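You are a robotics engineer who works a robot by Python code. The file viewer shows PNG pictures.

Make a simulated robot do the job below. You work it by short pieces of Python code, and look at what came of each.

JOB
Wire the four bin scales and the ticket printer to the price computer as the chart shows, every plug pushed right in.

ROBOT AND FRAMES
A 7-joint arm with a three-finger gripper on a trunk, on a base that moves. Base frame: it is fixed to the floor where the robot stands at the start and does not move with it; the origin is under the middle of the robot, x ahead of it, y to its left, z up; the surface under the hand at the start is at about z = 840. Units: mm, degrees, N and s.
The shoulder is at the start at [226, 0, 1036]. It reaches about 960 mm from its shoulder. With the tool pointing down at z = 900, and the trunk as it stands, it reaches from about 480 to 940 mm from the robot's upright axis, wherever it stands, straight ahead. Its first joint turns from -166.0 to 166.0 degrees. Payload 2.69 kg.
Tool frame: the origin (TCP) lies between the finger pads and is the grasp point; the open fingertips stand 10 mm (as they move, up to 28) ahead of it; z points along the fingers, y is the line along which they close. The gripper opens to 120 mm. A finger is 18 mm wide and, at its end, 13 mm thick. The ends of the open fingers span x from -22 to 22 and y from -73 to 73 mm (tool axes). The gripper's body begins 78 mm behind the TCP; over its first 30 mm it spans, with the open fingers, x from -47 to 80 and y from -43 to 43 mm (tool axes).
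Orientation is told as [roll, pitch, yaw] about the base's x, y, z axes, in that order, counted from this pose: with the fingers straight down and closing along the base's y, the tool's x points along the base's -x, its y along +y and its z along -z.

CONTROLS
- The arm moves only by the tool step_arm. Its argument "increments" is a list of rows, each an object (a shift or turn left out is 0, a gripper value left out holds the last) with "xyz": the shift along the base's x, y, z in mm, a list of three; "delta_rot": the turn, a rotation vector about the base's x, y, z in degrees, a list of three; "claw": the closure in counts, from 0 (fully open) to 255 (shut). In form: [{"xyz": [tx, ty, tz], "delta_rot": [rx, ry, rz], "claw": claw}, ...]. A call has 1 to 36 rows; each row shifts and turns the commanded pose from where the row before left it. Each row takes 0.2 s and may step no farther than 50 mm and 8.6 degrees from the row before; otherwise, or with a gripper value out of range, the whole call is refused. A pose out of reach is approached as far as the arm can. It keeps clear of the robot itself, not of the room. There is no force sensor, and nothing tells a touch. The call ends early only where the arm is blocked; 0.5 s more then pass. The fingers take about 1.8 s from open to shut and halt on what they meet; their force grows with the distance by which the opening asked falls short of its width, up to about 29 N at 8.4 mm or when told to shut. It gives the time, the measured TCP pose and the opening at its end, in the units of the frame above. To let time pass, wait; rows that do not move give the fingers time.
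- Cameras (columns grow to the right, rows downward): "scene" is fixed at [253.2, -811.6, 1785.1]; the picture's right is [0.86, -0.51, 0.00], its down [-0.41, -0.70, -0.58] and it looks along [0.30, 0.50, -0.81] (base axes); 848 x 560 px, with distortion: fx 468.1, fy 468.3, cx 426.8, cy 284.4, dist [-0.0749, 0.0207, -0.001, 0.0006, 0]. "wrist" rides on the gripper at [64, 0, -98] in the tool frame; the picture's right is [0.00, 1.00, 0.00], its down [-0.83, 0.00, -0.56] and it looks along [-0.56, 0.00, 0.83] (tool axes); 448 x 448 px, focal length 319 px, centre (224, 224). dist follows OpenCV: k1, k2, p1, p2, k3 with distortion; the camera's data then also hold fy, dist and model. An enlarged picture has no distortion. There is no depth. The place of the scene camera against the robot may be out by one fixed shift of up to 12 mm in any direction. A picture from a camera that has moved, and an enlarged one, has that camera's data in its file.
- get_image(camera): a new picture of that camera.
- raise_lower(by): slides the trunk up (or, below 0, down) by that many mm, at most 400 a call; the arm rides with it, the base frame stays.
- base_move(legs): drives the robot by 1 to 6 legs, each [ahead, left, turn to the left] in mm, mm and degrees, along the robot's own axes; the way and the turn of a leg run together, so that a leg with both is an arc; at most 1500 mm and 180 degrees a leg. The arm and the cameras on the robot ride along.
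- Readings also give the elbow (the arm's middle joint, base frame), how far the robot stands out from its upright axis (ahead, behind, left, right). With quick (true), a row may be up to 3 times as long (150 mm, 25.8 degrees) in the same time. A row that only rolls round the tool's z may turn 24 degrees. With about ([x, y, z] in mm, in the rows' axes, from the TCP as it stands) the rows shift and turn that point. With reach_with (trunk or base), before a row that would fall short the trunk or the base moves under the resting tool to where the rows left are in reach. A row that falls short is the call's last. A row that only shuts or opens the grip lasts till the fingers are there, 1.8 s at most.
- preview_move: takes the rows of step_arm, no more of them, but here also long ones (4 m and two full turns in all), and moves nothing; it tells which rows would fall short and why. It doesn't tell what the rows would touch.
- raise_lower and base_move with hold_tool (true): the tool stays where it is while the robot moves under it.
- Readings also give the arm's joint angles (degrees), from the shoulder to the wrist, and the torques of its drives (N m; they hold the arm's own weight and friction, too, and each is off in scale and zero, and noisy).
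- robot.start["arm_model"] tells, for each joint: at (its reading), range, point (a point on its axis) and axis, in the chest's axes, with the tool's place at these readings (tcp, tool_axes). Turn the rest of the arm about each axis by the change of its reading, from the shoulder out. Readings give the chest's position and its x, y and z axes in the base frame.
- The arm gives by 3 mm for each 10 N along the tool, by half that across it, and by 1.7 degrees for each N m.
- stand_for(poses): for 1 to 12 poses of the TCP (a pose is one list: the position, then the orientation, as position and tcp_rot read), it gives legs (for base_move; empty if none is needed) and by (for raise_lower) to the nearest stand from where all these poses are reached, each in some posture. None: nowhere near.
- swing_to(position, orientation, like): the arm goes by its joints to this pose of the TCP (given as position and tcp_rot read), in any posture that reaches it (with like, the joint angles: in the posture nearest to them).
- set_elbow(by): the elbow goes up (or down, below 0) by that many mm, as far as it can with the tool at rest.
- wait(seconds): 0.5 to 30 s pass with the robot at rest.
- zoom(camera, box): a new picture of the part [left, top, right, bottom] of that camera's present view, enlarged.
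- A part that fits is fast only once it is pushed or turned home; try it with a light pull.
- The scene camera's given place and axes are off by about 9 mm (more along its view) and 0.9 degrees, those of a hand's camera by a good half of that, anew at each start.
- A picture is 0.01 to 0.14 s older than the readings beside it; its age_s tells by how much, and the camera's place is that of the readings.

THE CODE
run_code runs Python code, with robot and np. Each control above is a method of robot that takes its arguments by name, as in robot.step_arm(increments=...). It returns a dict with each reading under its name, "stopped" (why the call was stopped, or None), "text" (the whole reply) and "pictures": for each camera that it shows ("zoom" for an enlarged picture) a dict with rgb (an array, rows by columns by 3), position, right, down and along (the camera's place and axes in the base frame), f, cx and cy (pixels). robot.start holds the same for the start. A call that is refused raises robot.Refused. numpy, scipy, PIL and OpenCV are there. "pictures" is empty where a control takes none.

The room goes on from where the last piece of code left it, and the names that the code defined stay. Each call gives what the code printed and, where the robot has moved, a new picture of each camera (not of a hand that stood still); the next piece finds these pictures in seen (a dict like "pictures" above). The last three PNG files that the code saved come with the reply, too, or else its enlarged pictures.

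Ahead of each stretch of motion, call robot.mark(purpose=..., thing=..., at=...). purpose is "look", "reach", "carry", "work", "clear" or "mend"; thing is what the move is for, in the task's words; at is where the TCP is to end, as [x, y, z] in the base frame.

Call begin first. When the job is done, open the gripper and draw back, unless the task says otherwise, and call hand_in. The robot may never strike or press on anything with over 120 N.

Request:
begin()

```text
The code runs in /workdir/runs/start0.
t: 0.0
position: [370.1, -281.4, 1145.1]
tcp_rot: [-0.1, 0.1, -0.1]
opening: 120.1
joint angles: [-1.8, 114.2, 47.8, 110.8, 48.4, 115.2, 51.8]
joint torques: [-0.79, 12.11, -7.96, -5.31, -0.08, 0.11, -0.16]
elbow: [542.1, -16.8, 1203.8]
trunk travel left (down, up): [-613.0, 0.0]
robot x, y, heading: [4.2, -0.7, -0.0]
stands out: [622.0, 306.0, 306.0, 362.0]
chest position: [126.3, -0.4, 1036.4]
chest axes: [[1.0, 0.0, 0.0], [0.0, 1.0, 0.0], [0.0, 0.0, 1.0]]
at 0 s; pictures: scene, wrist
```

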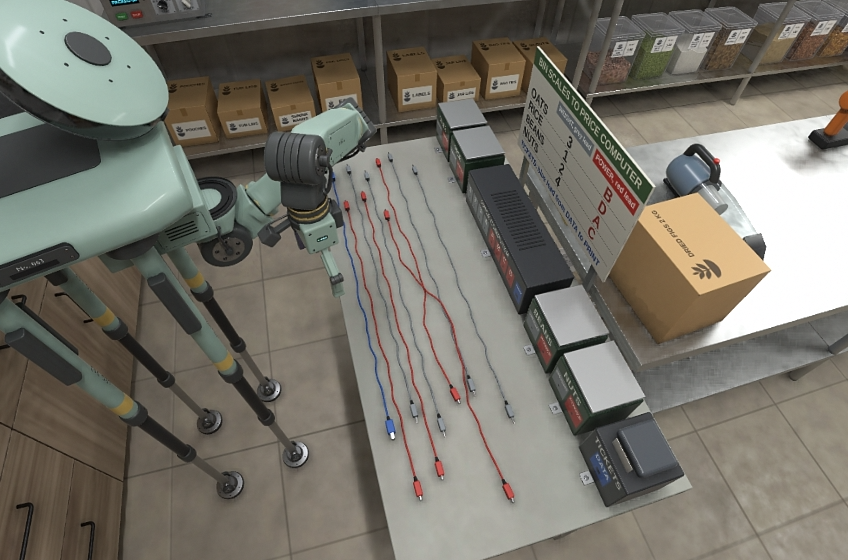

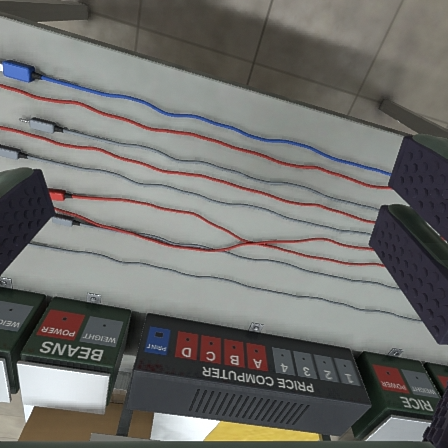

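```python
import json
print(robot.start.keys())
print(robot.start['arm_model'])
for k,v in robot.start['pictures'].items():
    print(k,{a:b for a,b in v.items() if a!='rgb'})
z=robot.zoom(camera='scene',box=[500,30,680,290])
print({a:b for a,b in z['pictures']['zoom'].items() if a!='rgb'}, z['pictures']['zoom']['rgb'].shape)
z=robot.zoom(camera='scene',box=[420,90,600,320])
z=robot.zoom(camera='scene',box=[500,280,700,520])
print(z['text'])
```

```text
dict_keys(['stopped', 'text', 't', 'position', 'tcp_rot', 'opening', 'joint angles', 'joint torques', 'elbow', 'trunk travel left (down, up)', 'robot x, y, heading', 'stands out', 'chest position', 'chest axes', 'pictures', 'arm_model'])
{'at': [-1.85, 114.2, 47.83, 110.8, 48.37, 115.16, 51.84], 'range': [[-164.0, 164.0], [-66.0, 124.0], [-147.0, 147.0], [2.0, 147.0], [-164.0, 164.0], [-115.0, 115.0], [-172.0, 172.0]], 'point': [[100.0, 0.0, 100.0], [100.0, 0.0, 0.0], [198.5, 3.2, 44.3], [419.3, -15.9, 169.2], [381.9, -106.2, 239.6], [245.2, -280.3, 344.0], [245.1, -280.4, 274.0]], 'axis': [[0.0, 0.0, -1.0], [0.0323, -0.9995, 0.0], [0.9116, 0.0294, 0.41], [0.3254, -0.6611, -0.676], [-0.5585, -0.7113, 0.4267], [0.7865, -0.6177, -0.0001], [-0.0012, -0.0013, -1.0]], 'slides': [False, False, False, False, False, False, False], 'tcp': [244.9, -280.6, 108.6], 'tool_axes': [[-1.0, -0.0003, 0.0012], [-0.0003, 1.0, -0.0013], [-0.0012, -0.0013, -1.0]]}
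scene {'position': array([ 253.2, -811.6, 1785.1]), 'right': array([ 0.8619, -0.5071,  0.    ]), 'down': array([-0.4116, -0.6995, -0.5842]), 'along': array([ 0.2963,  0.5035, -0.8116]), 'f': 468.1, 'cx': 426.8, 'cy': 284.4, 'fy': 468.3, 'dist': array([-0.0749,  0.0207, -0.001 ,  0.0006,  0.    ]), 'model': 'radial', 'age_s': 0.105}
wrist {'position': array([ 305.6, -280.9, 1243.5]), 'right': array([-0.0044,  1.    , -0.0026]), 'down': array([0.8325, 0.0051, 0.554 ]), 'along': array([ 5.540e-01,  3.000e-04, -8.325e-01]), 'f': 318.8, 'cx': 224.0, 'cy': 224.0, 'age_s': 0.107}
{'position': array([ 253.2, -811.6, 1785.1]), 'right': array([ 0.8619, -0.5071,  0.    ]), 'down': array([-0.4116, -0.6995, -0.5842]), 'along': array([ 0.2963,  0.5035, -0.8116]), 'f': 981.1, 'cx': 71.6, 'cy': 553.0, 'age_s': 0.105} (565, 848, 3)
2.26 times; it has an f, cx and cy of its own
at 0 s; pictures: 002_zoom.png, 003_zoom.png, 004_zoom.png
```

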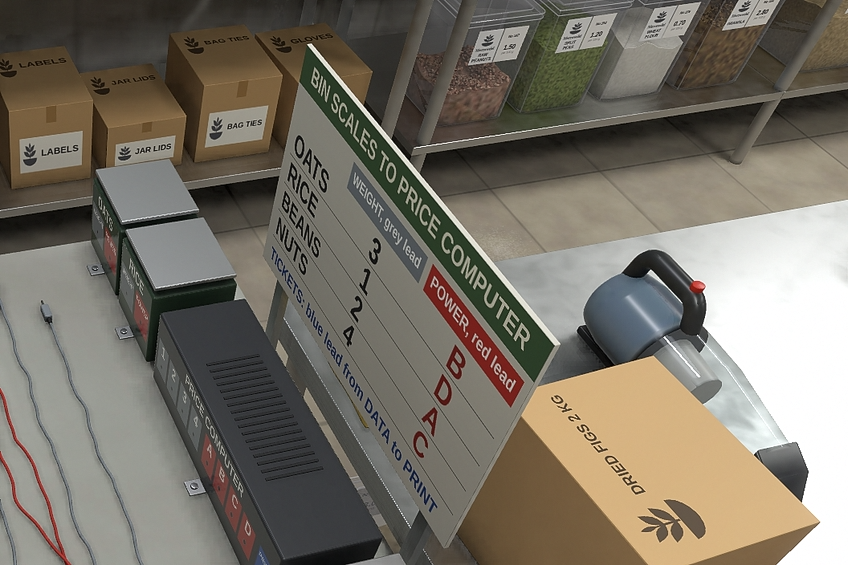

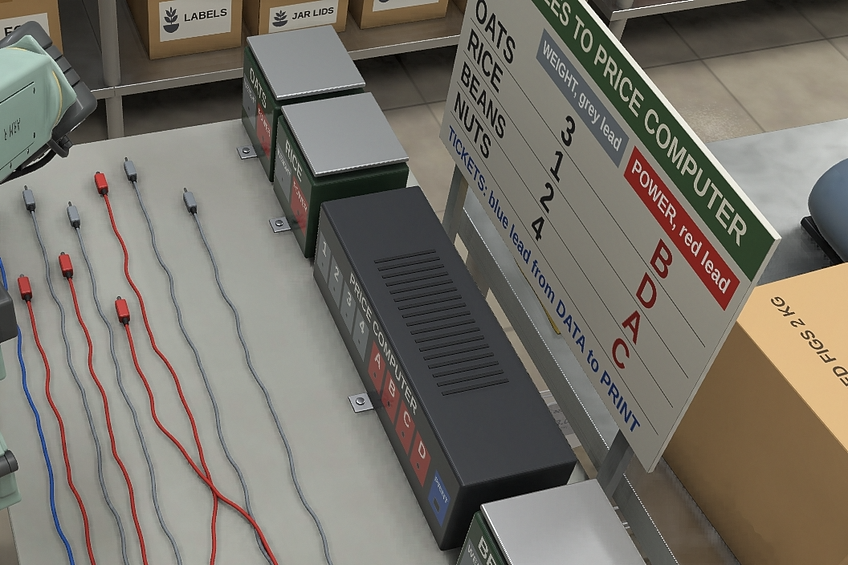

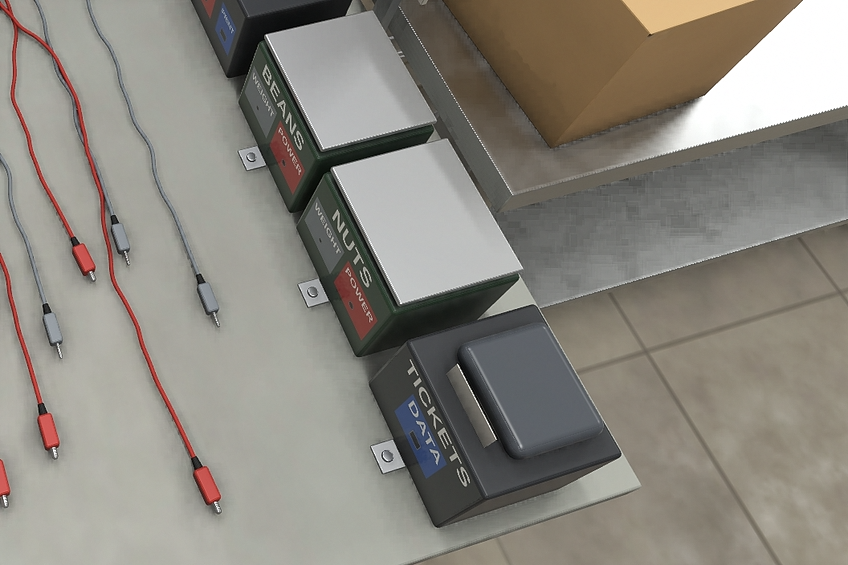

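```python
z=robot.zoom(camera='scene',box=[320,140,440,230])
z=robot.zoom(camera='scene',box=[370,370,550,510])
z=robot.zoom(camera='wrist',box=[120,300,380,420])
print(z['text'])
```

```text
1.72 times; it has an f, cx and cy of its own
at 0 s; pictures: 005_zoom.png, 006_zoom.png, 007_zoom.png
```

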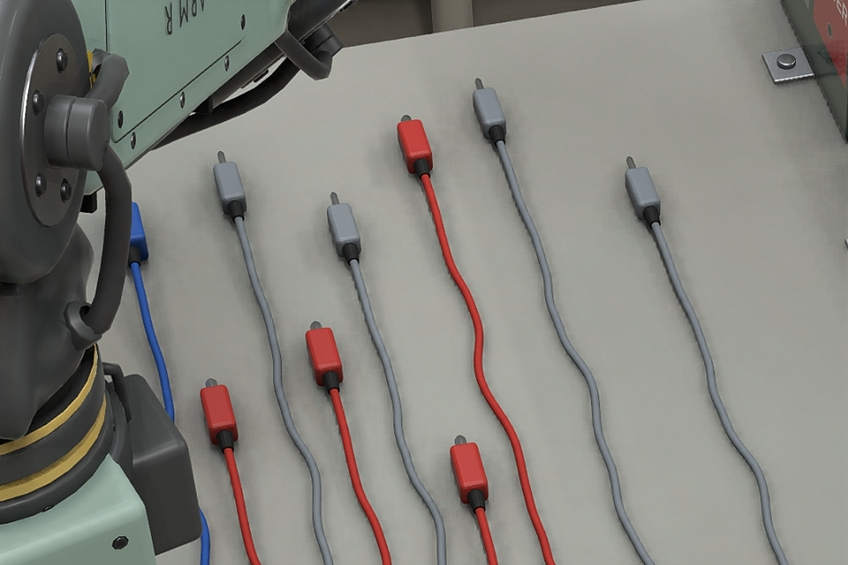

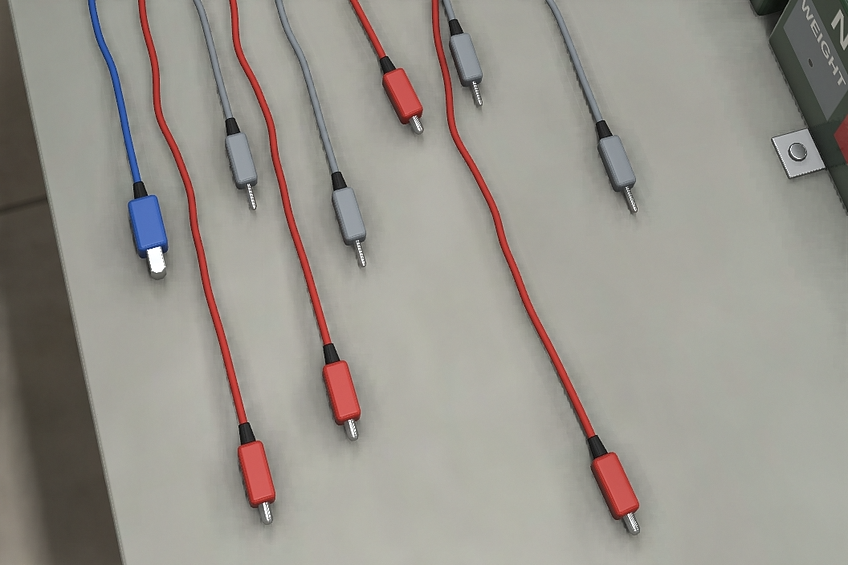

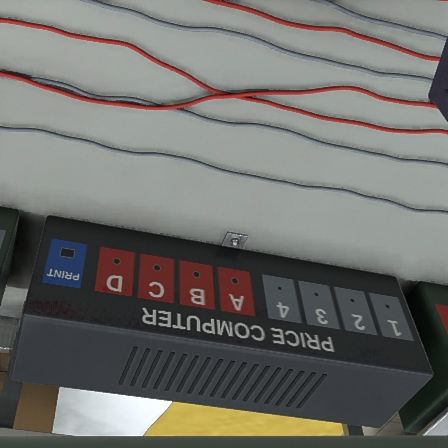

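```python
z=robot.zoom(camera='wrist',box=[0,40,120,240])
z=robot.zoom(camera='wrist',box=[0,270,150,400])
z=robot.zoom(camera='scene',box=[520,90,660,260])
print(z['text'])
```

```text
3.23 times; it has an f, cx and cy of its own
at 0 s; pictures: 008_zoom.png, 009_zoom.png, 010_zoom.png
```

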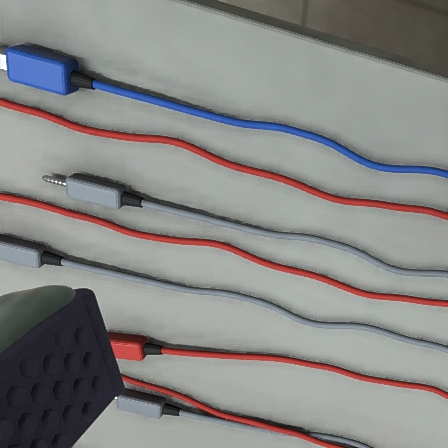

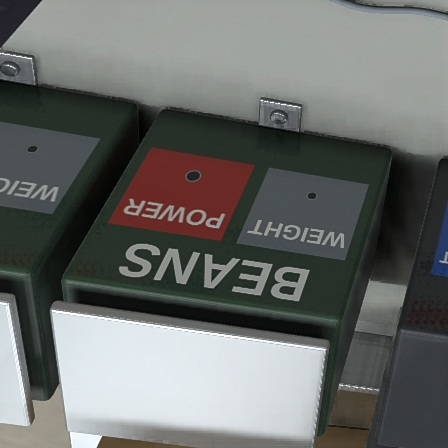

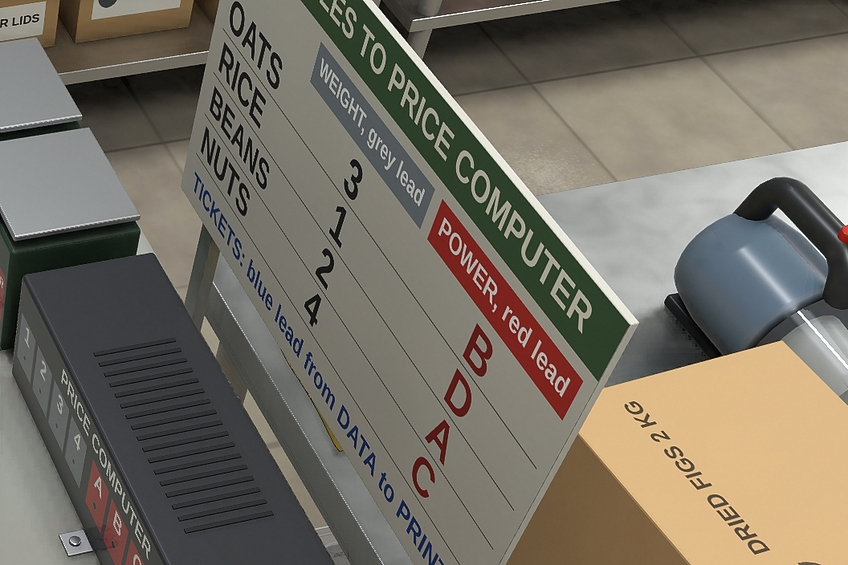

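```python
import cv2
from PIL import Image, ImageDraw
from scipy.spatial.transform import Rotation as Rot
np.set_printoptions(precision=2,suppress=True,linewidth=160)
def camR(c): return np.array([c['right'],c['down'],c['along']],float)
def Kof(c): return np.array([[c['f'],0,c['cx']],[0,c.get('fy',c['f']),c['cy']],[0,0,1.]])
def proj(c,P):
    P=np.atleast_2d(np.array(P,float)); X=(P-c['position'])@camR(c).T
    x=X[:,0]/X[:,2]; y=X[:,1]/X[:,2]
    if 'dist' in c:
        k1,k2,p1,p2,k3=c['dist']; r2=x*x+y*y; g=1+k1*r2+k2*r2*r2+k3*r2**3
        x,y=x*g+2*p1*x*y+p2*(r2+2*x*x), y*g+p1*(r2+2*y*y)+2*p2*x*y
    return np.c_[c['f']*x+c['cx'],c.get('fy',c['f'])*y+c['cy']]
def ray(c,uv):
    uv=np.array(uv,float)
    if 'dist' in c:
        n=cv2.undistortPoints(uv.reshape(1,1,2),Kof(c),np.array(c['dist']))[0,0]
    else: n=np.array([(uv[0]-c['cx'])/c['f'],(uv[1]-c['cy'])/c['f']])
    d=np.array([n[0],n[1],1.])@camR(c); return d/np.linalg.norm(d)
def onz(c,uv,z):
    d=ray(c,uv); return c['position']+d*(z-c['position'][2])/d[2]
def tri(obs):
    A=np.zeros((3,3));b=np.zeros(3)
    for c,uv in obs:
        d=ray(c,uv);M=np.eye(3)-np.outer(d,d);A+=M;b+=M@c['position']
    P=np.linalg.solve(A,b)
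    return P,[np.linalg.norm(np.cross(P-c['position'],ray(c,uv))) for c,uv in obs]
def warp(c,O,U,V,w,h):
    jj,ii=np.meshgrid(np.arange(w),np.arange(h))
    P=np.array(O)+jj.reshape(-1,1)*np.array(U)+ii.reshape(-1,1)*np.array(V)
    uv=proj(c,P).astype(np.float32).reshape(h,w,2)
    return cv2.remap(c['rgb'],uv[...,0],uv[...,1],cv2.INTER_CUBIC)
def save(im,n): Image.fromarray(im).save(n)
S0=robot.start['pictures']['scene'];W0=robot.start['pictures']['wrist']
# top view: up = +x, left=+y ; 1mm/px
a=warp(S0,[1100,350,840],[0,-1,0],[-1,0,0],1250,900)
b=warp(W0,[1100,350,840],[0,-1,0],[-1,0,0],1250,900)
for im in (a,b):
    for x in range(200,1101,100):
        cv2.line(im,(0,1100-x),(12,1100-x),(255,255,0),1);cv2.putText(im,str(x),(14,1100-x+4),0,0.4,(255,255,0))
    for y in range(-900,351,100):
        cv2.line(im,(350-y,0),(350-y,12),(255,255,0),1);cv2.putText(im,str(y),(350-y-14,24),0,0.4,(255,255,0))
save(a,'top_s.png');save(b,'top_w.png')
```

```text
at 0 s; pictures: top_s.png, top_w.png
```

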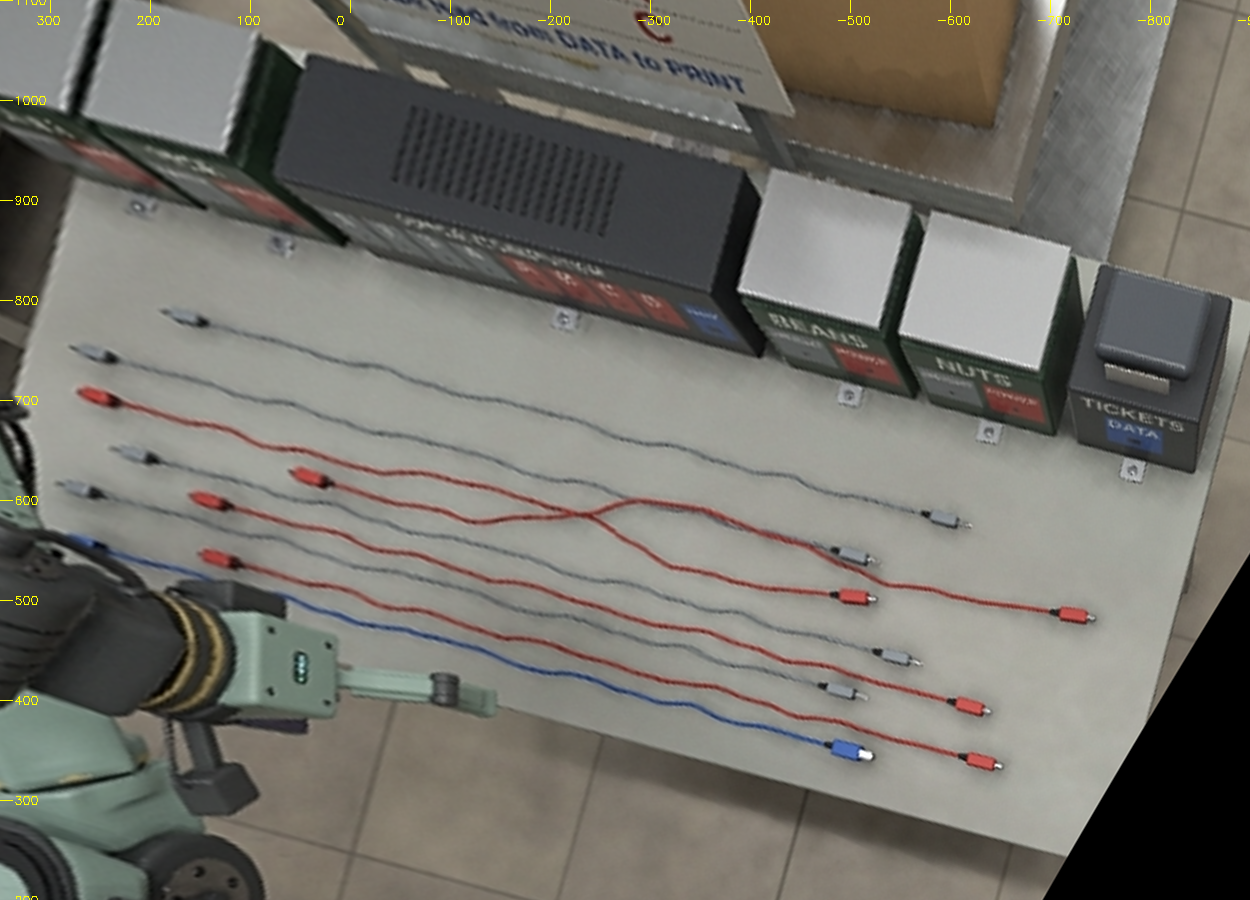

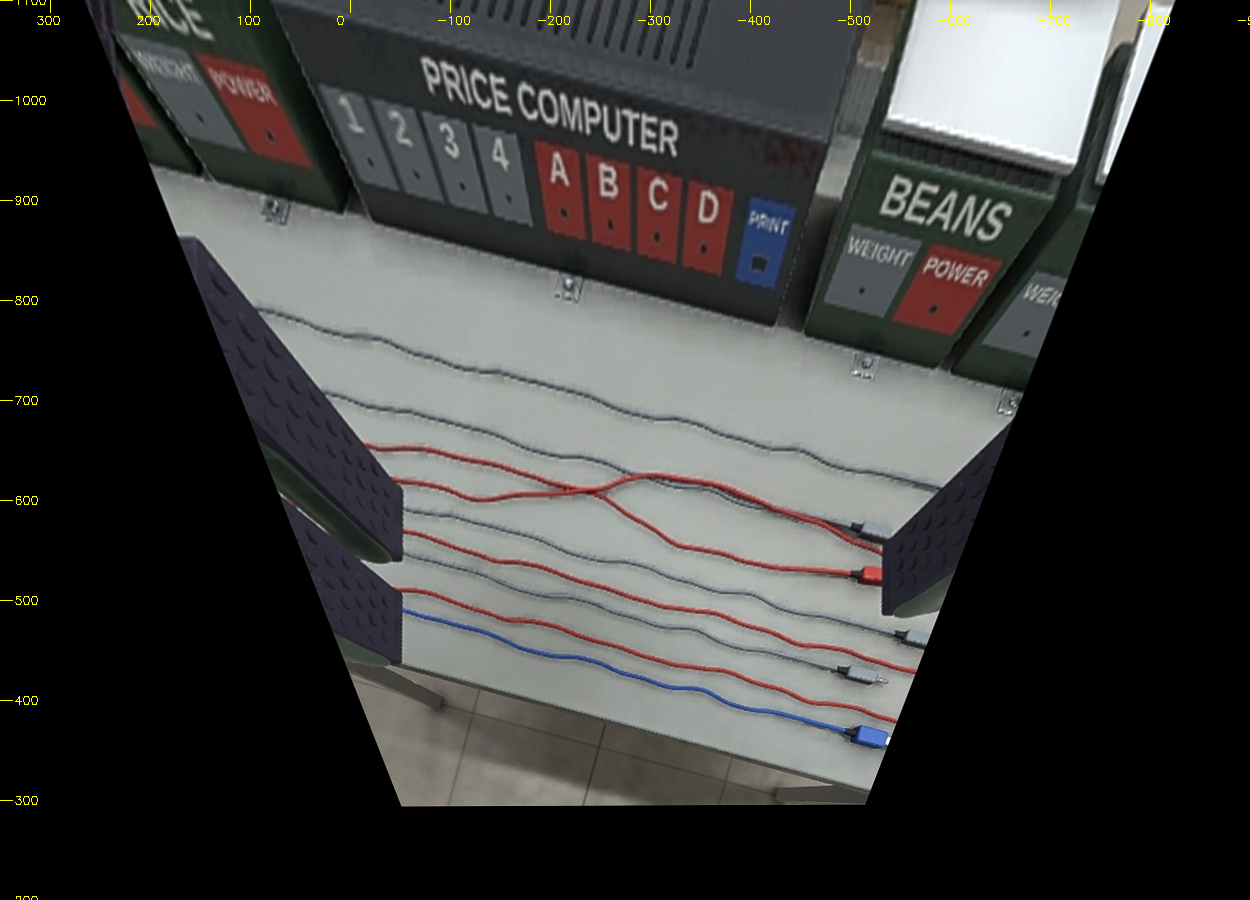

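```python
z=robot.zoom(camera='scene',box=[250,170,400,310])
z=robot.zoom(camera='scene',box=[390,260,500,410])
z=robot.zoom(camera='wrist',box=[170,210,290,270])
```

```text
at 0 s; pictures: 011_zoom.png, 012_zoom.png, 013_zoom.png
```

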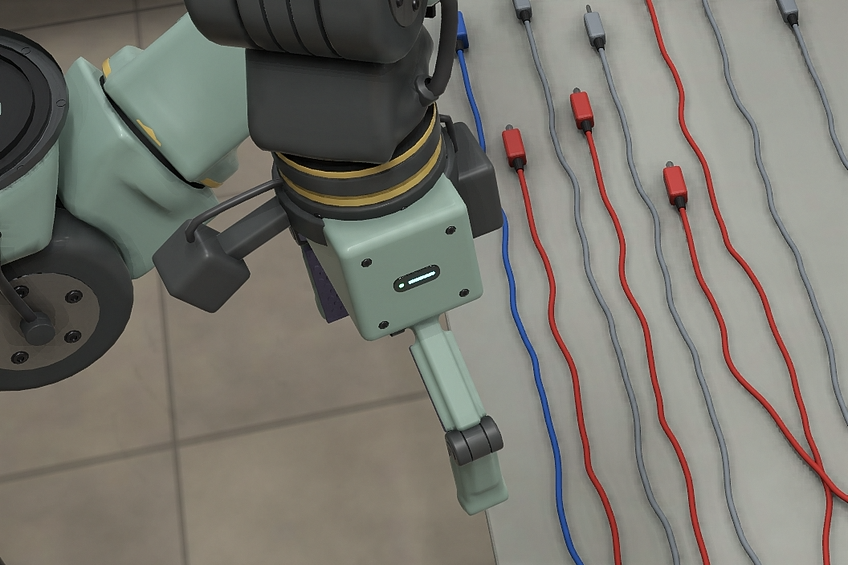

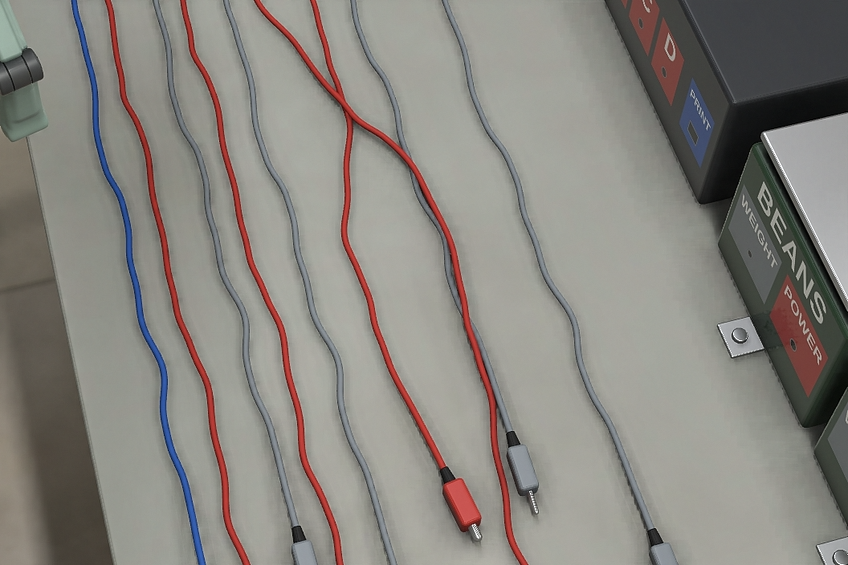

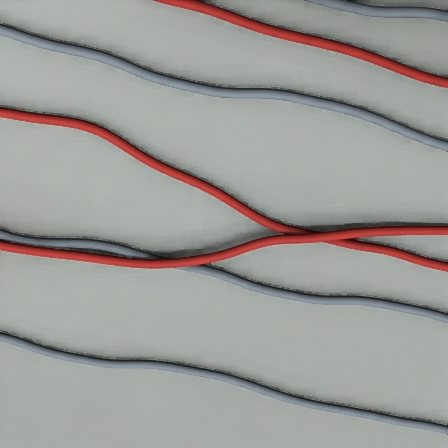

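```python
def Rtool(rpy): return Rot.from_euler('xyz',rpy,degrees=True).as_matrix()@np.diag([-1.,1,-1])
def mosaic(camera='wrist',k=6,box=None):
    # sharp enlarged picture, assembled from zooms
    W,H=(448,448) if camera=='wrist' else (848,560)
    l,t,r,b=box or (0,0,W,H)
    tw,th=(W/k,H/k)
    tiles=[]
    nx=max(1,int(np.ceil((r-l-3)/(tw-3))));ny=max(1,int(np.ceil((b-t-3)/(th-3))))
    for y0 in np.linspace(t,max(t,b-th),ny):
        for x0 in np.linspace(l,max(l,r-tw),nx):
            tiles.append(robot.zoom(camera=camera,box=[float(x0),float(y0),float(x0+tw),float(y0+th)])['pictures']['zoom'])
    return tiles
import time
t0=time.time()
z=robot.zoom(camera='wrist',box=[0,160,74.6,234.6])['pictures']['zoom']
print(time.time()-t0,{a:b for a,b in z.items() if a!='rgb'})
z=robot.zoom(camera='wrist',box=[298,120,448,270])['pictures']['zoom']
print({a:b for a,b in z.items() if a!='rgb'})
z=robot.zoom(camera='wrist',box=[0,150,150,300])['pictures']['zoom']
print({a:b for a,b in z.items() if a!='rgb'})
for uv in [(230,485),(295,455),(209,421),(267,389)]: print(onz(S0,uv,10))
```

```text
0.7808675765991211 {'position': array([ 305.6, -280.9, 1243.5]), 'right': array([-0.,  1., -0.]), 'down': array([0.83, 0.01, 0.55]), 'along': array([ 0.55,  0.  , -0.83]), 'f': 1914.4, 'cx': 1345.2, 'cy': 384.3, 'age_s': 0.107}
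{'position': array([ 305.6, -280.9, 1243.5]), 'right': array([-0.,  1., -0.]), 'down': array([0.83, 0.01, 0.55]), 'along': array([ 0.55,  0.  , -0.83]), 'f': 952.1, 'cx': -221.0, 'cy': 310.6, 'age_s': 0.107}
{'position': array([ 305.6, -280.9, 1243.5]), 'right': array([-0.,  1., -0.]), 'down': array([0.83, 0.01, 0.55]), 'along': array([ 0.55,  0.  , -0.83]), 'f': 952.1, 'cx': 669.0, 'cy': 221.0, 'age_s': 0.107}
[-174.63 -123.29   10.  ]
[  75.15 -139.14   10.  ]
[-173.83  153.24   10.  ]
[ 74.27 167.29  10.  ]
at 0 s; pictures: 014_zoom.png, 015_zoom.png, 016_zoom.png
```

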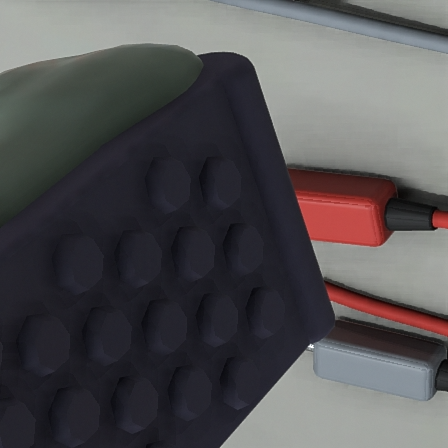

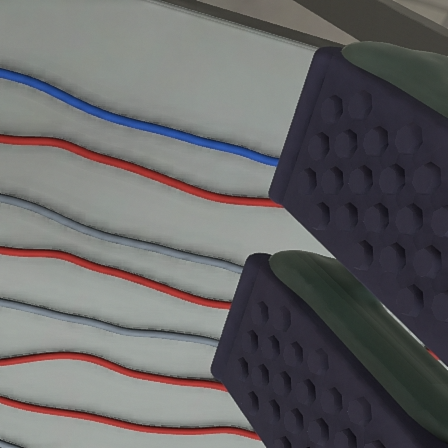

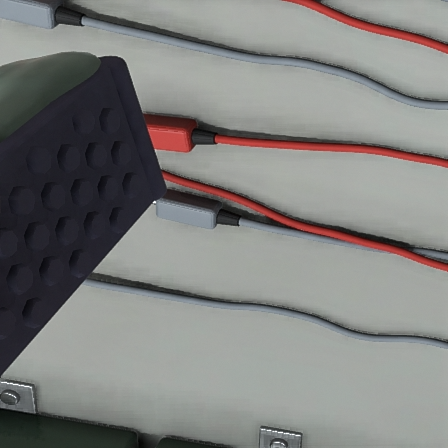

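```python
st=robot.start
Rt=Rtool(st['tcp_rot']);pt=np.array(st['position'])
print('cam in tool',Rt.T@(W0['position']-pt), (camR(W0)@Rt))
def onplane(c,uv,p0,nrm):
    d=ray(c,uv);return c['position']+d*np.dot(np.array(p0)-c['position'],nrm)/np.dot(d,nrm)
def tool_on_y(c,uv,y):
    P=onplane(c,uv,pt+Rt[:,1]*y,Rt[:,1]);return Rt.T@(P-pt)
cA=dict(W0,f=1914.4,cx=1345.2,cy=384.3);cB=dict(W0,f=952.1,cx=-221.0,cy=310.6);cC=dict(W0,f=952.1,cx=669.0,cy=221.0)
for uv in [(250,55),(336,335)]: print('thumb',tool_on_y(cA,uv,-60))
for uv in [(0,375),(122,57),(167,195)]: print('thumb',tool_on_y(cC,uv,-60))
for uv in [(318,47),(268,198),(446,365),(247,254),(210,375),(262,446)]: print('fingers',tool_on_y(cB,uv,60))
ZS1=robot.zoom(camera='scene',box=[440,190,581,330])['pictures']['zoom']
ZS2=robot.zoom(camera='scene',box=[490,280,631,420])['pictures']['zoom']
ZW1=robot.zoom(camera='wrist',box=[130,290,280,440])['pictures']['zoom']
```

```text
cam in tool [ 64.67   0.22 -98.29] [[ 0.01  1.    0.  ]
 [-0.83  0.01 -0.56]
 [-0.56  0.    0.83]]
thumb [ 20.76 -60.    -0.46]
thumb [  3.   -60.    -1.25]
thumb [  4.87 -60.   -34.45]
thumb [ 20.96 -60.    -0.86]
thumb [  3.16 -60.    -1.17]
fingers [30.76 60.    5.6 ]
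fingers [12.04 60.    5.79]
fingers [ 13.8   60.   -30.28]
fingers [ 3.79 60.    6.41]
fingers [-15.2   60.     5.91]
fingers [-13.81  60.   -10.16]
at 0 s; pictures: 017_zoom.png, 018_zoom.png, 019_zoom.png
```

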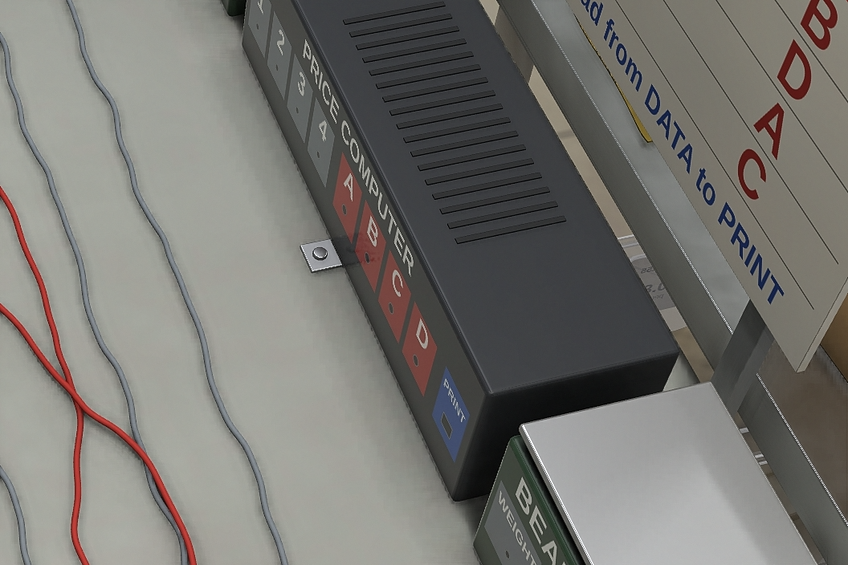

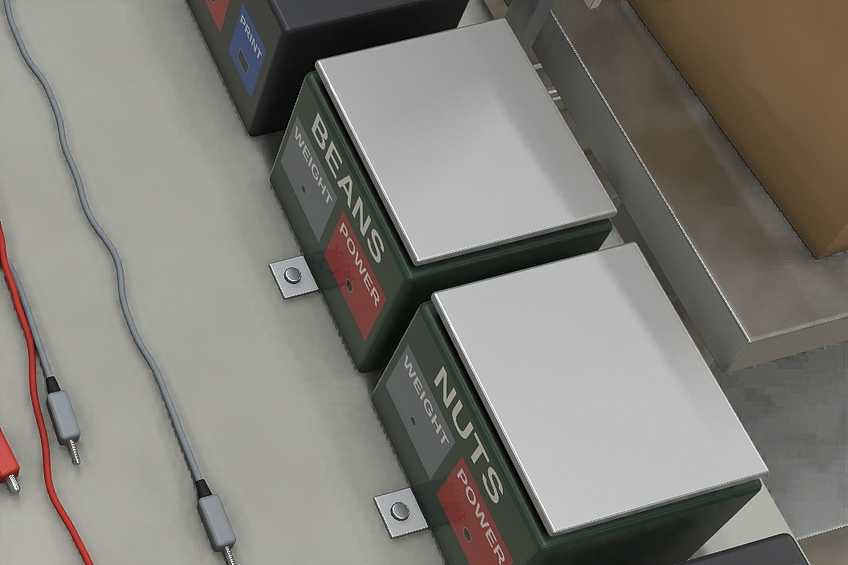

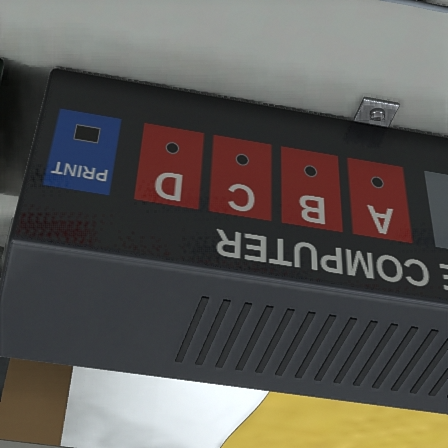

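```python
ZW2=dict(W0,f=952.1,cx=669.0,cy=(224-270)*952.1/318.8)
ZW2=robot.zoom(camera='wrist',box=[0,270,150,420])['pictures']['zoom']
ZW3=robot.zoom(camera='wrist',box=[270,310,420,448])['pictures']['zoom']
ZS3=robot.zoom(camera='scene',box=[400,100,541,240])['pictures']['zoom']
def sh(c): return dict(c,position=c['position']+Rt@np.array([-10,2.4,7.7]))
for nm,a,b in [('screwC',(ZS1,(320,253)),(ZW1,(378,114))),('PRINT',(ZS1,(447,426)),(ZW1,(87,133))),('D',(ZS1,(416,360)),(ZW1,(172,148))),('A',(ZS1,(343,210)),(ZW1,(377,182))),
   ('screwB',(ZS2,(292,274)),(cC,(279,447))),('screwN',(ZS2,(400,511)),(cC,(8,397))),('topcorner',(ZS1,(488,393)),(ZW1,(12,240)))]:
    P,r=tri([a,(sh(b[0]),b[1])]);print(nm,P,np.round(r,1))
```

```text
screwC [ 771.76 -225.04  868.85] [7. 7.]
PRINT [ 746.09 -387.48  900.25] [8.7 8.7]
D [ 756.68 -341.62  902.45] [8.1 8.1]
A [ 781.84 -228.09  907.18] [6.7 6.7]
screwB [ 706.21 -498.96  860.87] [10.2 10.2]
screwN [ 671.36 -637.53  858.26] [10.3 10.3]
topcorner [ 742.09 -412.01  965.21] [8.4 8.4]
at 0 s; pictures: 020_zoom.png, 021_zoom.png, 022_zoom.png
```

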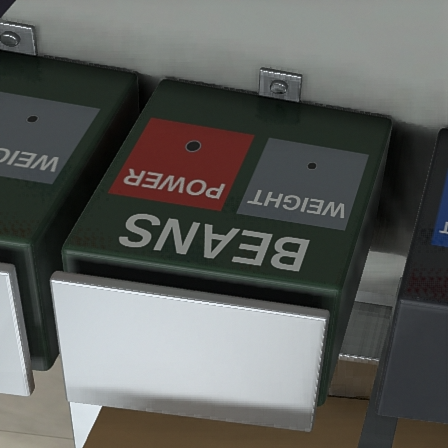

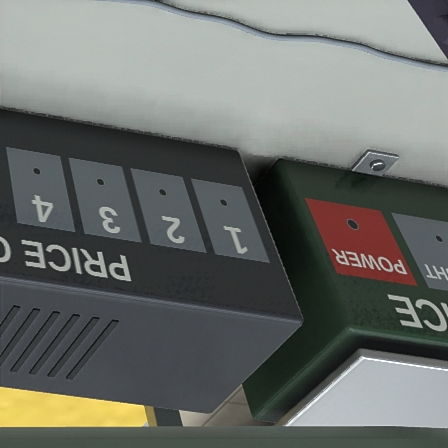

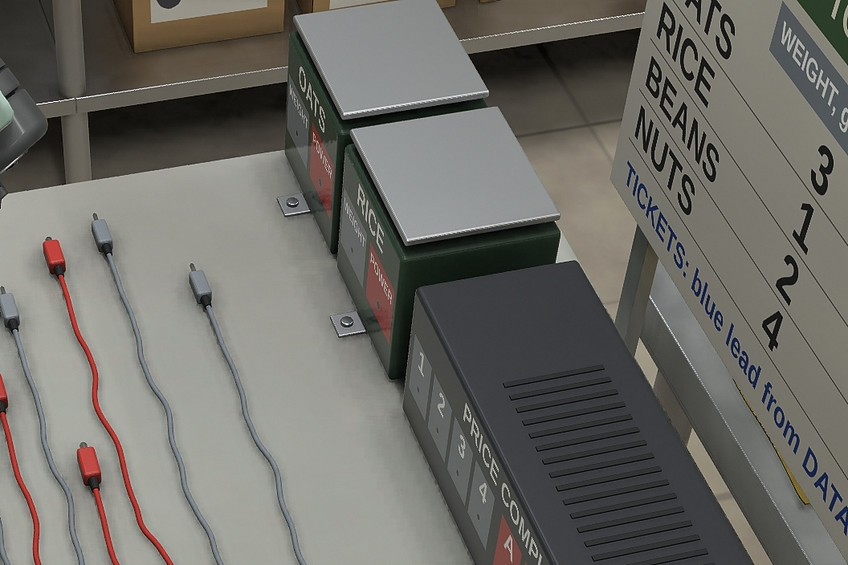

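```python
AM=robot.start['arm_model'];q0=np.array(AM['at']);AX=np.array(AM['axis']);AX/=np.linalg.norm(AX,axis=1)[:,None];PT=np.array(AM['point']);RNG=np.array(AM['range'])
def fk(q,full=False):
    R=np.eye(3);p=np.zeros(3);pts=[];axs=[]
    for i in range(7):
        pts.append(R@PT[i]+p);axs.append(R@AX[i])
        Ri=Rot.from_rotvec(AX[i]*np.radians(q[i]-q0[i])).as_matrix()
        p=p+R@(PT[i]-Ri@PT[i]);R=R@Ri
    P=R@np.array(AM['tcp'])+p;T=R@np.array(AM['tool_axes']).T
    return (P,T,np.array(pts),np.array(axs)) if full else (P,T)
print(fk(q0)[0]+st['chest position'])
A0=np.radians(-14.7);NV=np.array([np.cos(A0),np.sin(A0),0]);LV=np.array([-np.sin(A0),np.cos(A0),0]);ZV=np.array([0,0,1.])
def nl(P): P=np.array(P,float);return np.array([P@NV,P@LV,P[2]])
def xyz(n,l,z): return n*NV+l*LV+z*ZV
for nm,p in dict(sO=(893,208),sR=(855,67),sC=(781,-215),sB=(704,-499),sN=(668,-639),sT=(629,-782),G1l=(783,165),G1r=(582,-593),G2l=(747,253),G2r=(545,-503),R1l=(704,252),R1r=(503,-505),R2l=(623,40),R2r=(485,-723),G3l=(645,215),G3r=(443,-545),R3l=(599,140),R3r=(393,-620),G4l=(611,270),G4r=(408,-491),R4l=(542,130),R4r=(339,-630),Bl=(555,262),Br=(350,-497),edge1=(400,-130),edge2=(245,-720)).items(): print(nm,nl([*p,840]))
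def pose(n,l,z,yaw,tilt=0): return [*map(float,xyz(n,l,z)),0,-tilt,yaw-14.7]
for tilt in (0,8):
  ps=[pose(815,470,905,0,tilt),pose(815,-600,905,0,tilt),pose(680,440,870,90,tilt),pose(730,370,870,90,tilt),pose(670,-575,870,-90,tilt),pose(480,-390,870,-90,tilt),pose(490,400,870,90,tilt),pose(505,-520,870,-90,tilt),pose(800,-70,905,0,tilt)]
  print(robot.stand_for(poses=ps)['text'])
```

```text
[ 371.2 -281.  1145. ]
sO [810.99 427.8  840.  ]
sR [810.01 281.77 840.  ]
sC [809.99  -9.78 840.  ]
sB [ 807.58 -304.02  840.  ]
sN [ 808.29 -448.57  840.  ]
sT [ 806.85 -596.79  840.  ]
G1l [715.5  358.29 840.  ]
G1r [ 713.43 -425.9   840.  ]
G2l [658.35 434.28 840.  ]
G2r [ 654.8  -348.24  840.  ]
R1l [617.01 422.4  840.  ]
R1r [ 614.68 -360.83  840.  ]
R2l [592.46 196.78 840.  ]
R2r [ 652.59 -576.26  840.  ]
G3l [569.33 371.64 840.  ]
G3r [ 566.8  -414.75  840.  ]
R3l [543.87 287.42 840.  ]
R3r [ 537.47 -499.98  840.  ]
G4l [522.49 416.21 840.  ]
G4r [ 519.24 -371.4   840.  ]
R4l [491.27 263.28 840.  ]
R4r [ 487.77 -523.35  840.  ]
Bl [470.35 394.26 840.  ]
Br [ 464.66 -391.92  840.  ]
edge1 [419.9  -24.24 840.  ]
edge2 [ 419.69 -634.26  840.  ]
legs: [[225.0, -225.0, 0.0]]
by: 0.0
legs: [[225.0, -150.0, 0.0]]
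by: 0.0
at 0 s; pictures: scene, wrist
```

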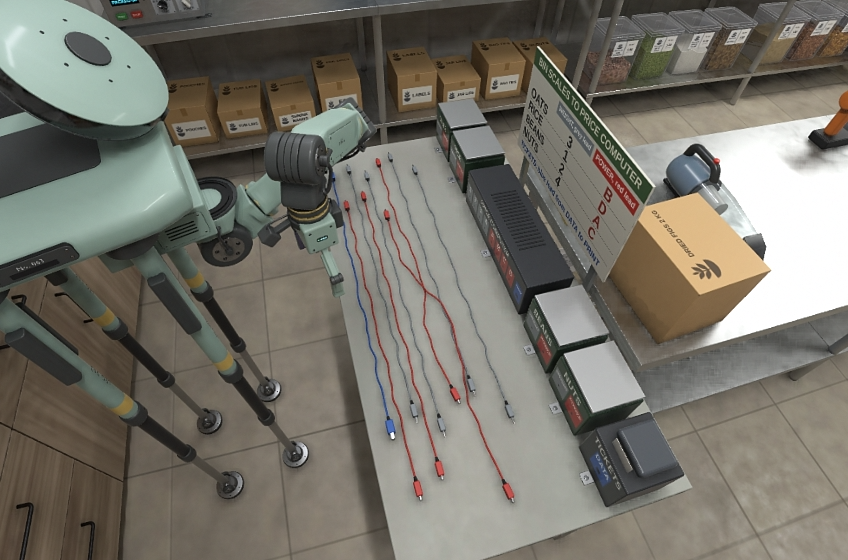

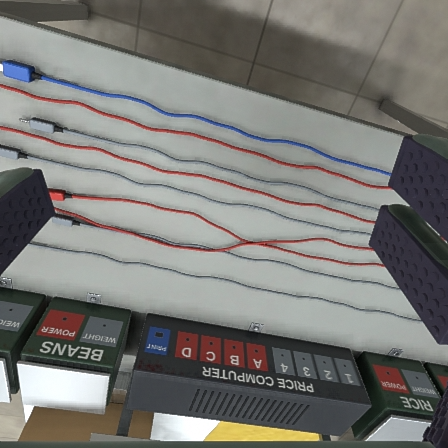

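```python
VIEWS=[]
def tiles_at(camera,boxes):
    return [robot.zoom(camera=camera,box=[float(v) for v in b])['pictures']['zoom'] for b in boxes]
def bigwrist(k=4):
    # whole wrist view at k times, stitched
    s=448/k;out=np.zeros((448*k,448*k,3),np.uint8)
    for i in range(k):
        for j in range(k):
            z=robot.zoom(camera='wrist',box=[j*s,i*s,(j+1)*s,(i+1)*s])['pictures']['zoom']
            out[i*448:(i+1)*448,j*448:(j+1)*448]=z['rgb']
            if i==0 and j==0: c=dict(z)
            else: assert abs(z['cx']+448*j-c['cx'])<0.2 and abs(z['cy']+448*i-c['cy'])<0.2,(z['cx'],z['cy'],i,j)
    c['rgb']=out;return c
def keep(r,name,k=4):
    c=bigwrist(k);v=dict(name=name,p=np.array(r['position']),R=Rtool(r['tcp_rot']),cam=c,r={a:b for a,b in r.items() if a not in('pictures','text')});VIEWS.append(v);return v
v0=keep(robot.start,'start')
print({a:b for a,b in v0['cam'].items() if a!='rgb'})
SC0=tiles_at('scene',[[270,190,411,283],[290,230,431,323]])
robot.mark(purpose='reach',thing='plug of the first grey lead',at=[595,-600,950])
r=robot.base_move(legs=[[89,-22,-14.7]]);print(r['text'])
LAST=r
v1=keep(r,'stand')
save(v1['cam']['rgb'],'v1.png')
```

```text
{'position': array([ 305.6, -280.9, 1243.5]), 'right': array([-0.,  1., -0.]), 'down': array([0.83, 0.01, 0.55]), 'along': array([ 0.55,  0.  , -0.83]), 'f': 1275.1, 'cx': 896.0, 'cy': 896.0, 'age_s': 0.107}
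t: 1.5
position: [373.8, -397.7, 1145.0]
tcp_rot: [-0.1, 0.1, -14.6]
opening: 120.1
joint angles: [-1.8, 114.2, 47.8, 110.8, 48.4, 115.2, 51.8]
joint torques: [-0.85, 11.79, -8.11, -4.9, -0.01, 0.08, -0.1]
elbow: [607.5, -186.9, 1200.8]
trunk travel left (down, up): [-613.0, 0.0]
robot x, y, heading: [85.3, -37.0, -14.6]
stands out: [622.0, 306.0, 306.0, 362.0]
chest position: [207.8, -66.1, 1036.1]
chest axes: [[0.9674, -0.2531, -0.0002], [0.2531, 0.9674, 0.0001], [0.0002, -0.0002, 1.0]]
at 1 s; pictures: scene, wrist, v1.png
```

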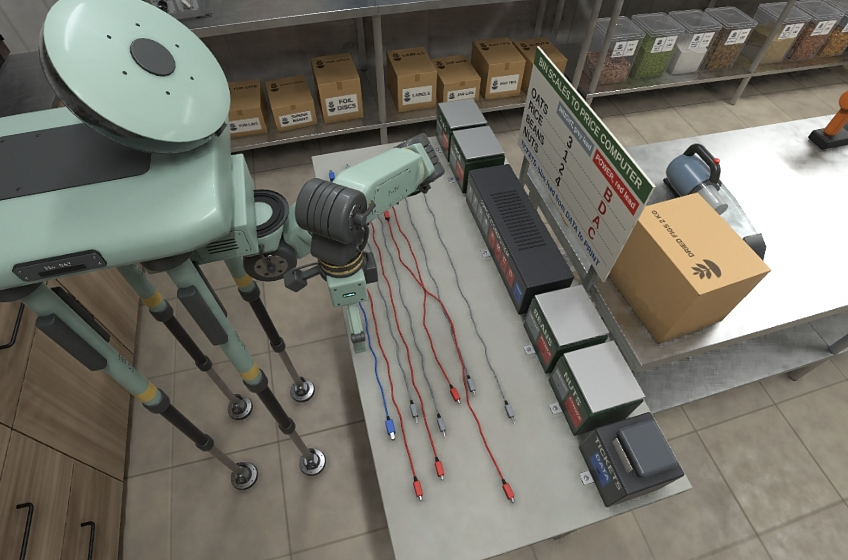

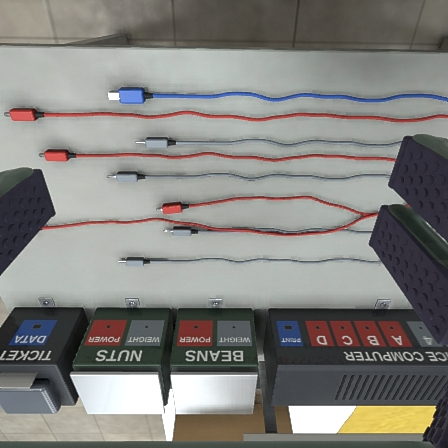

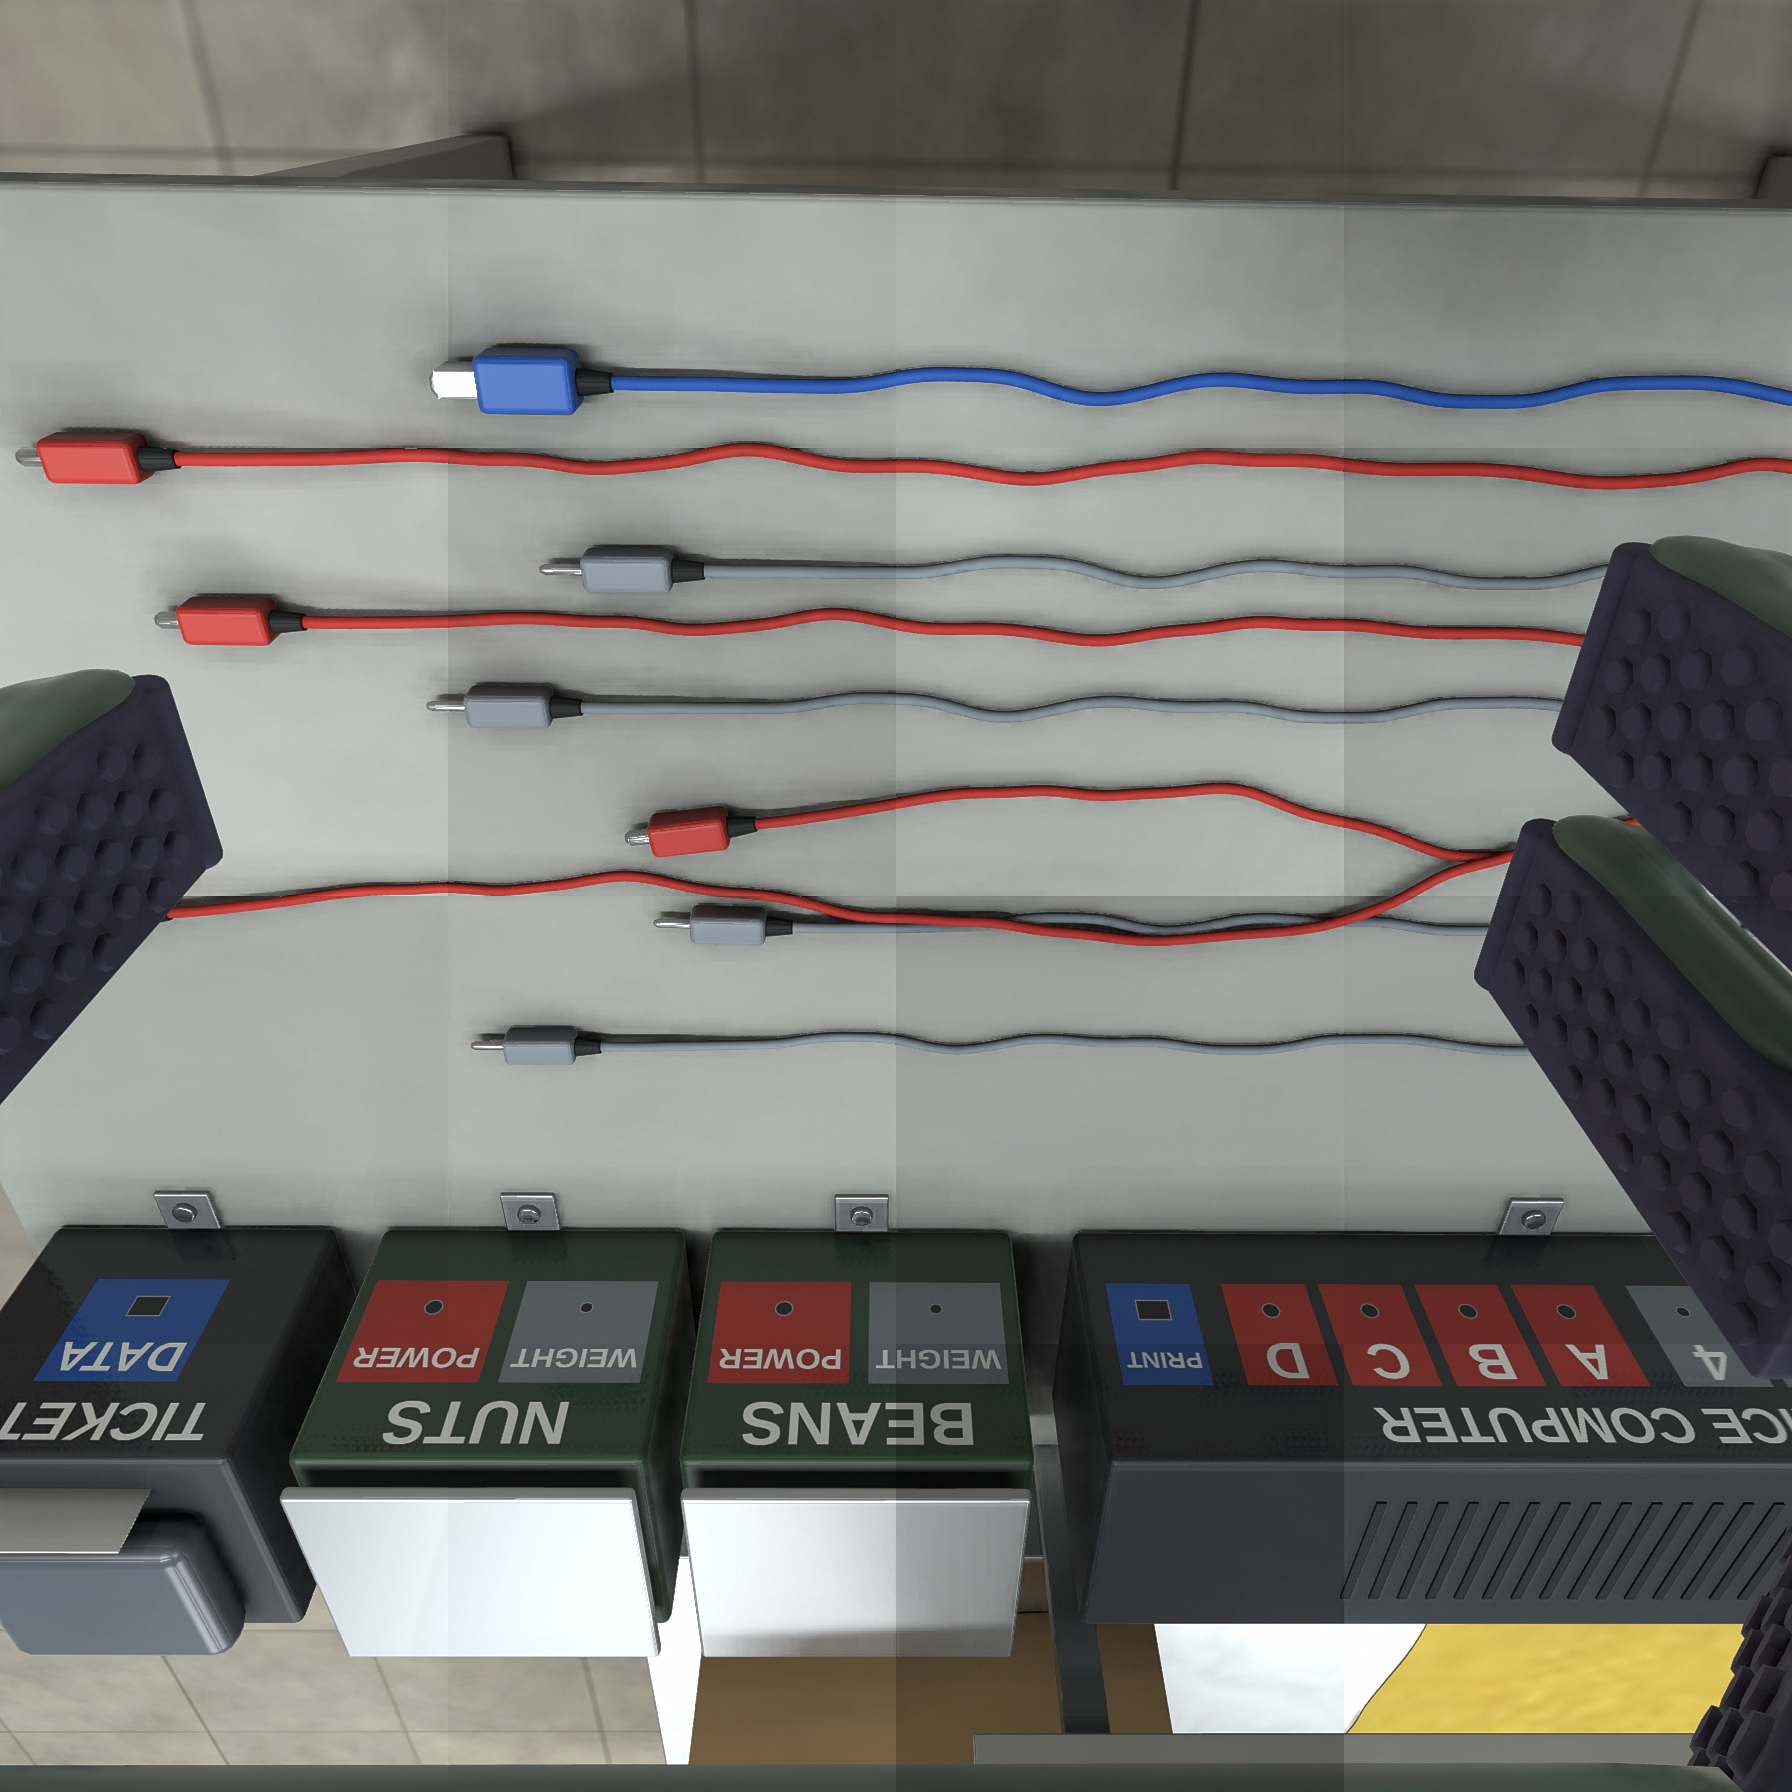

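```python
save(v0['cam']['rgb'],'v0.png')
for v in VIEWS:
    c=v['cam'];print(v['R'].T@(c['position']-v['p']),np.round(camR(c)@v['R'],4).tolist())
```

```text
[ 64.67   0.22 -98.29] [[0.0061, 1.0, 0.0009], [-0.8315, 0.0056, -0.5555], [-0.5555, 0.0027, 0.8315]]
[ 64.1   -1.12 -98.29] [[0.0035, 1.0, -0.0005], [-0.83, 0.0026, -0.5578], [-0.5578, 0.0024, 0.8299]]
at 1 s; pictures: v0.png
```

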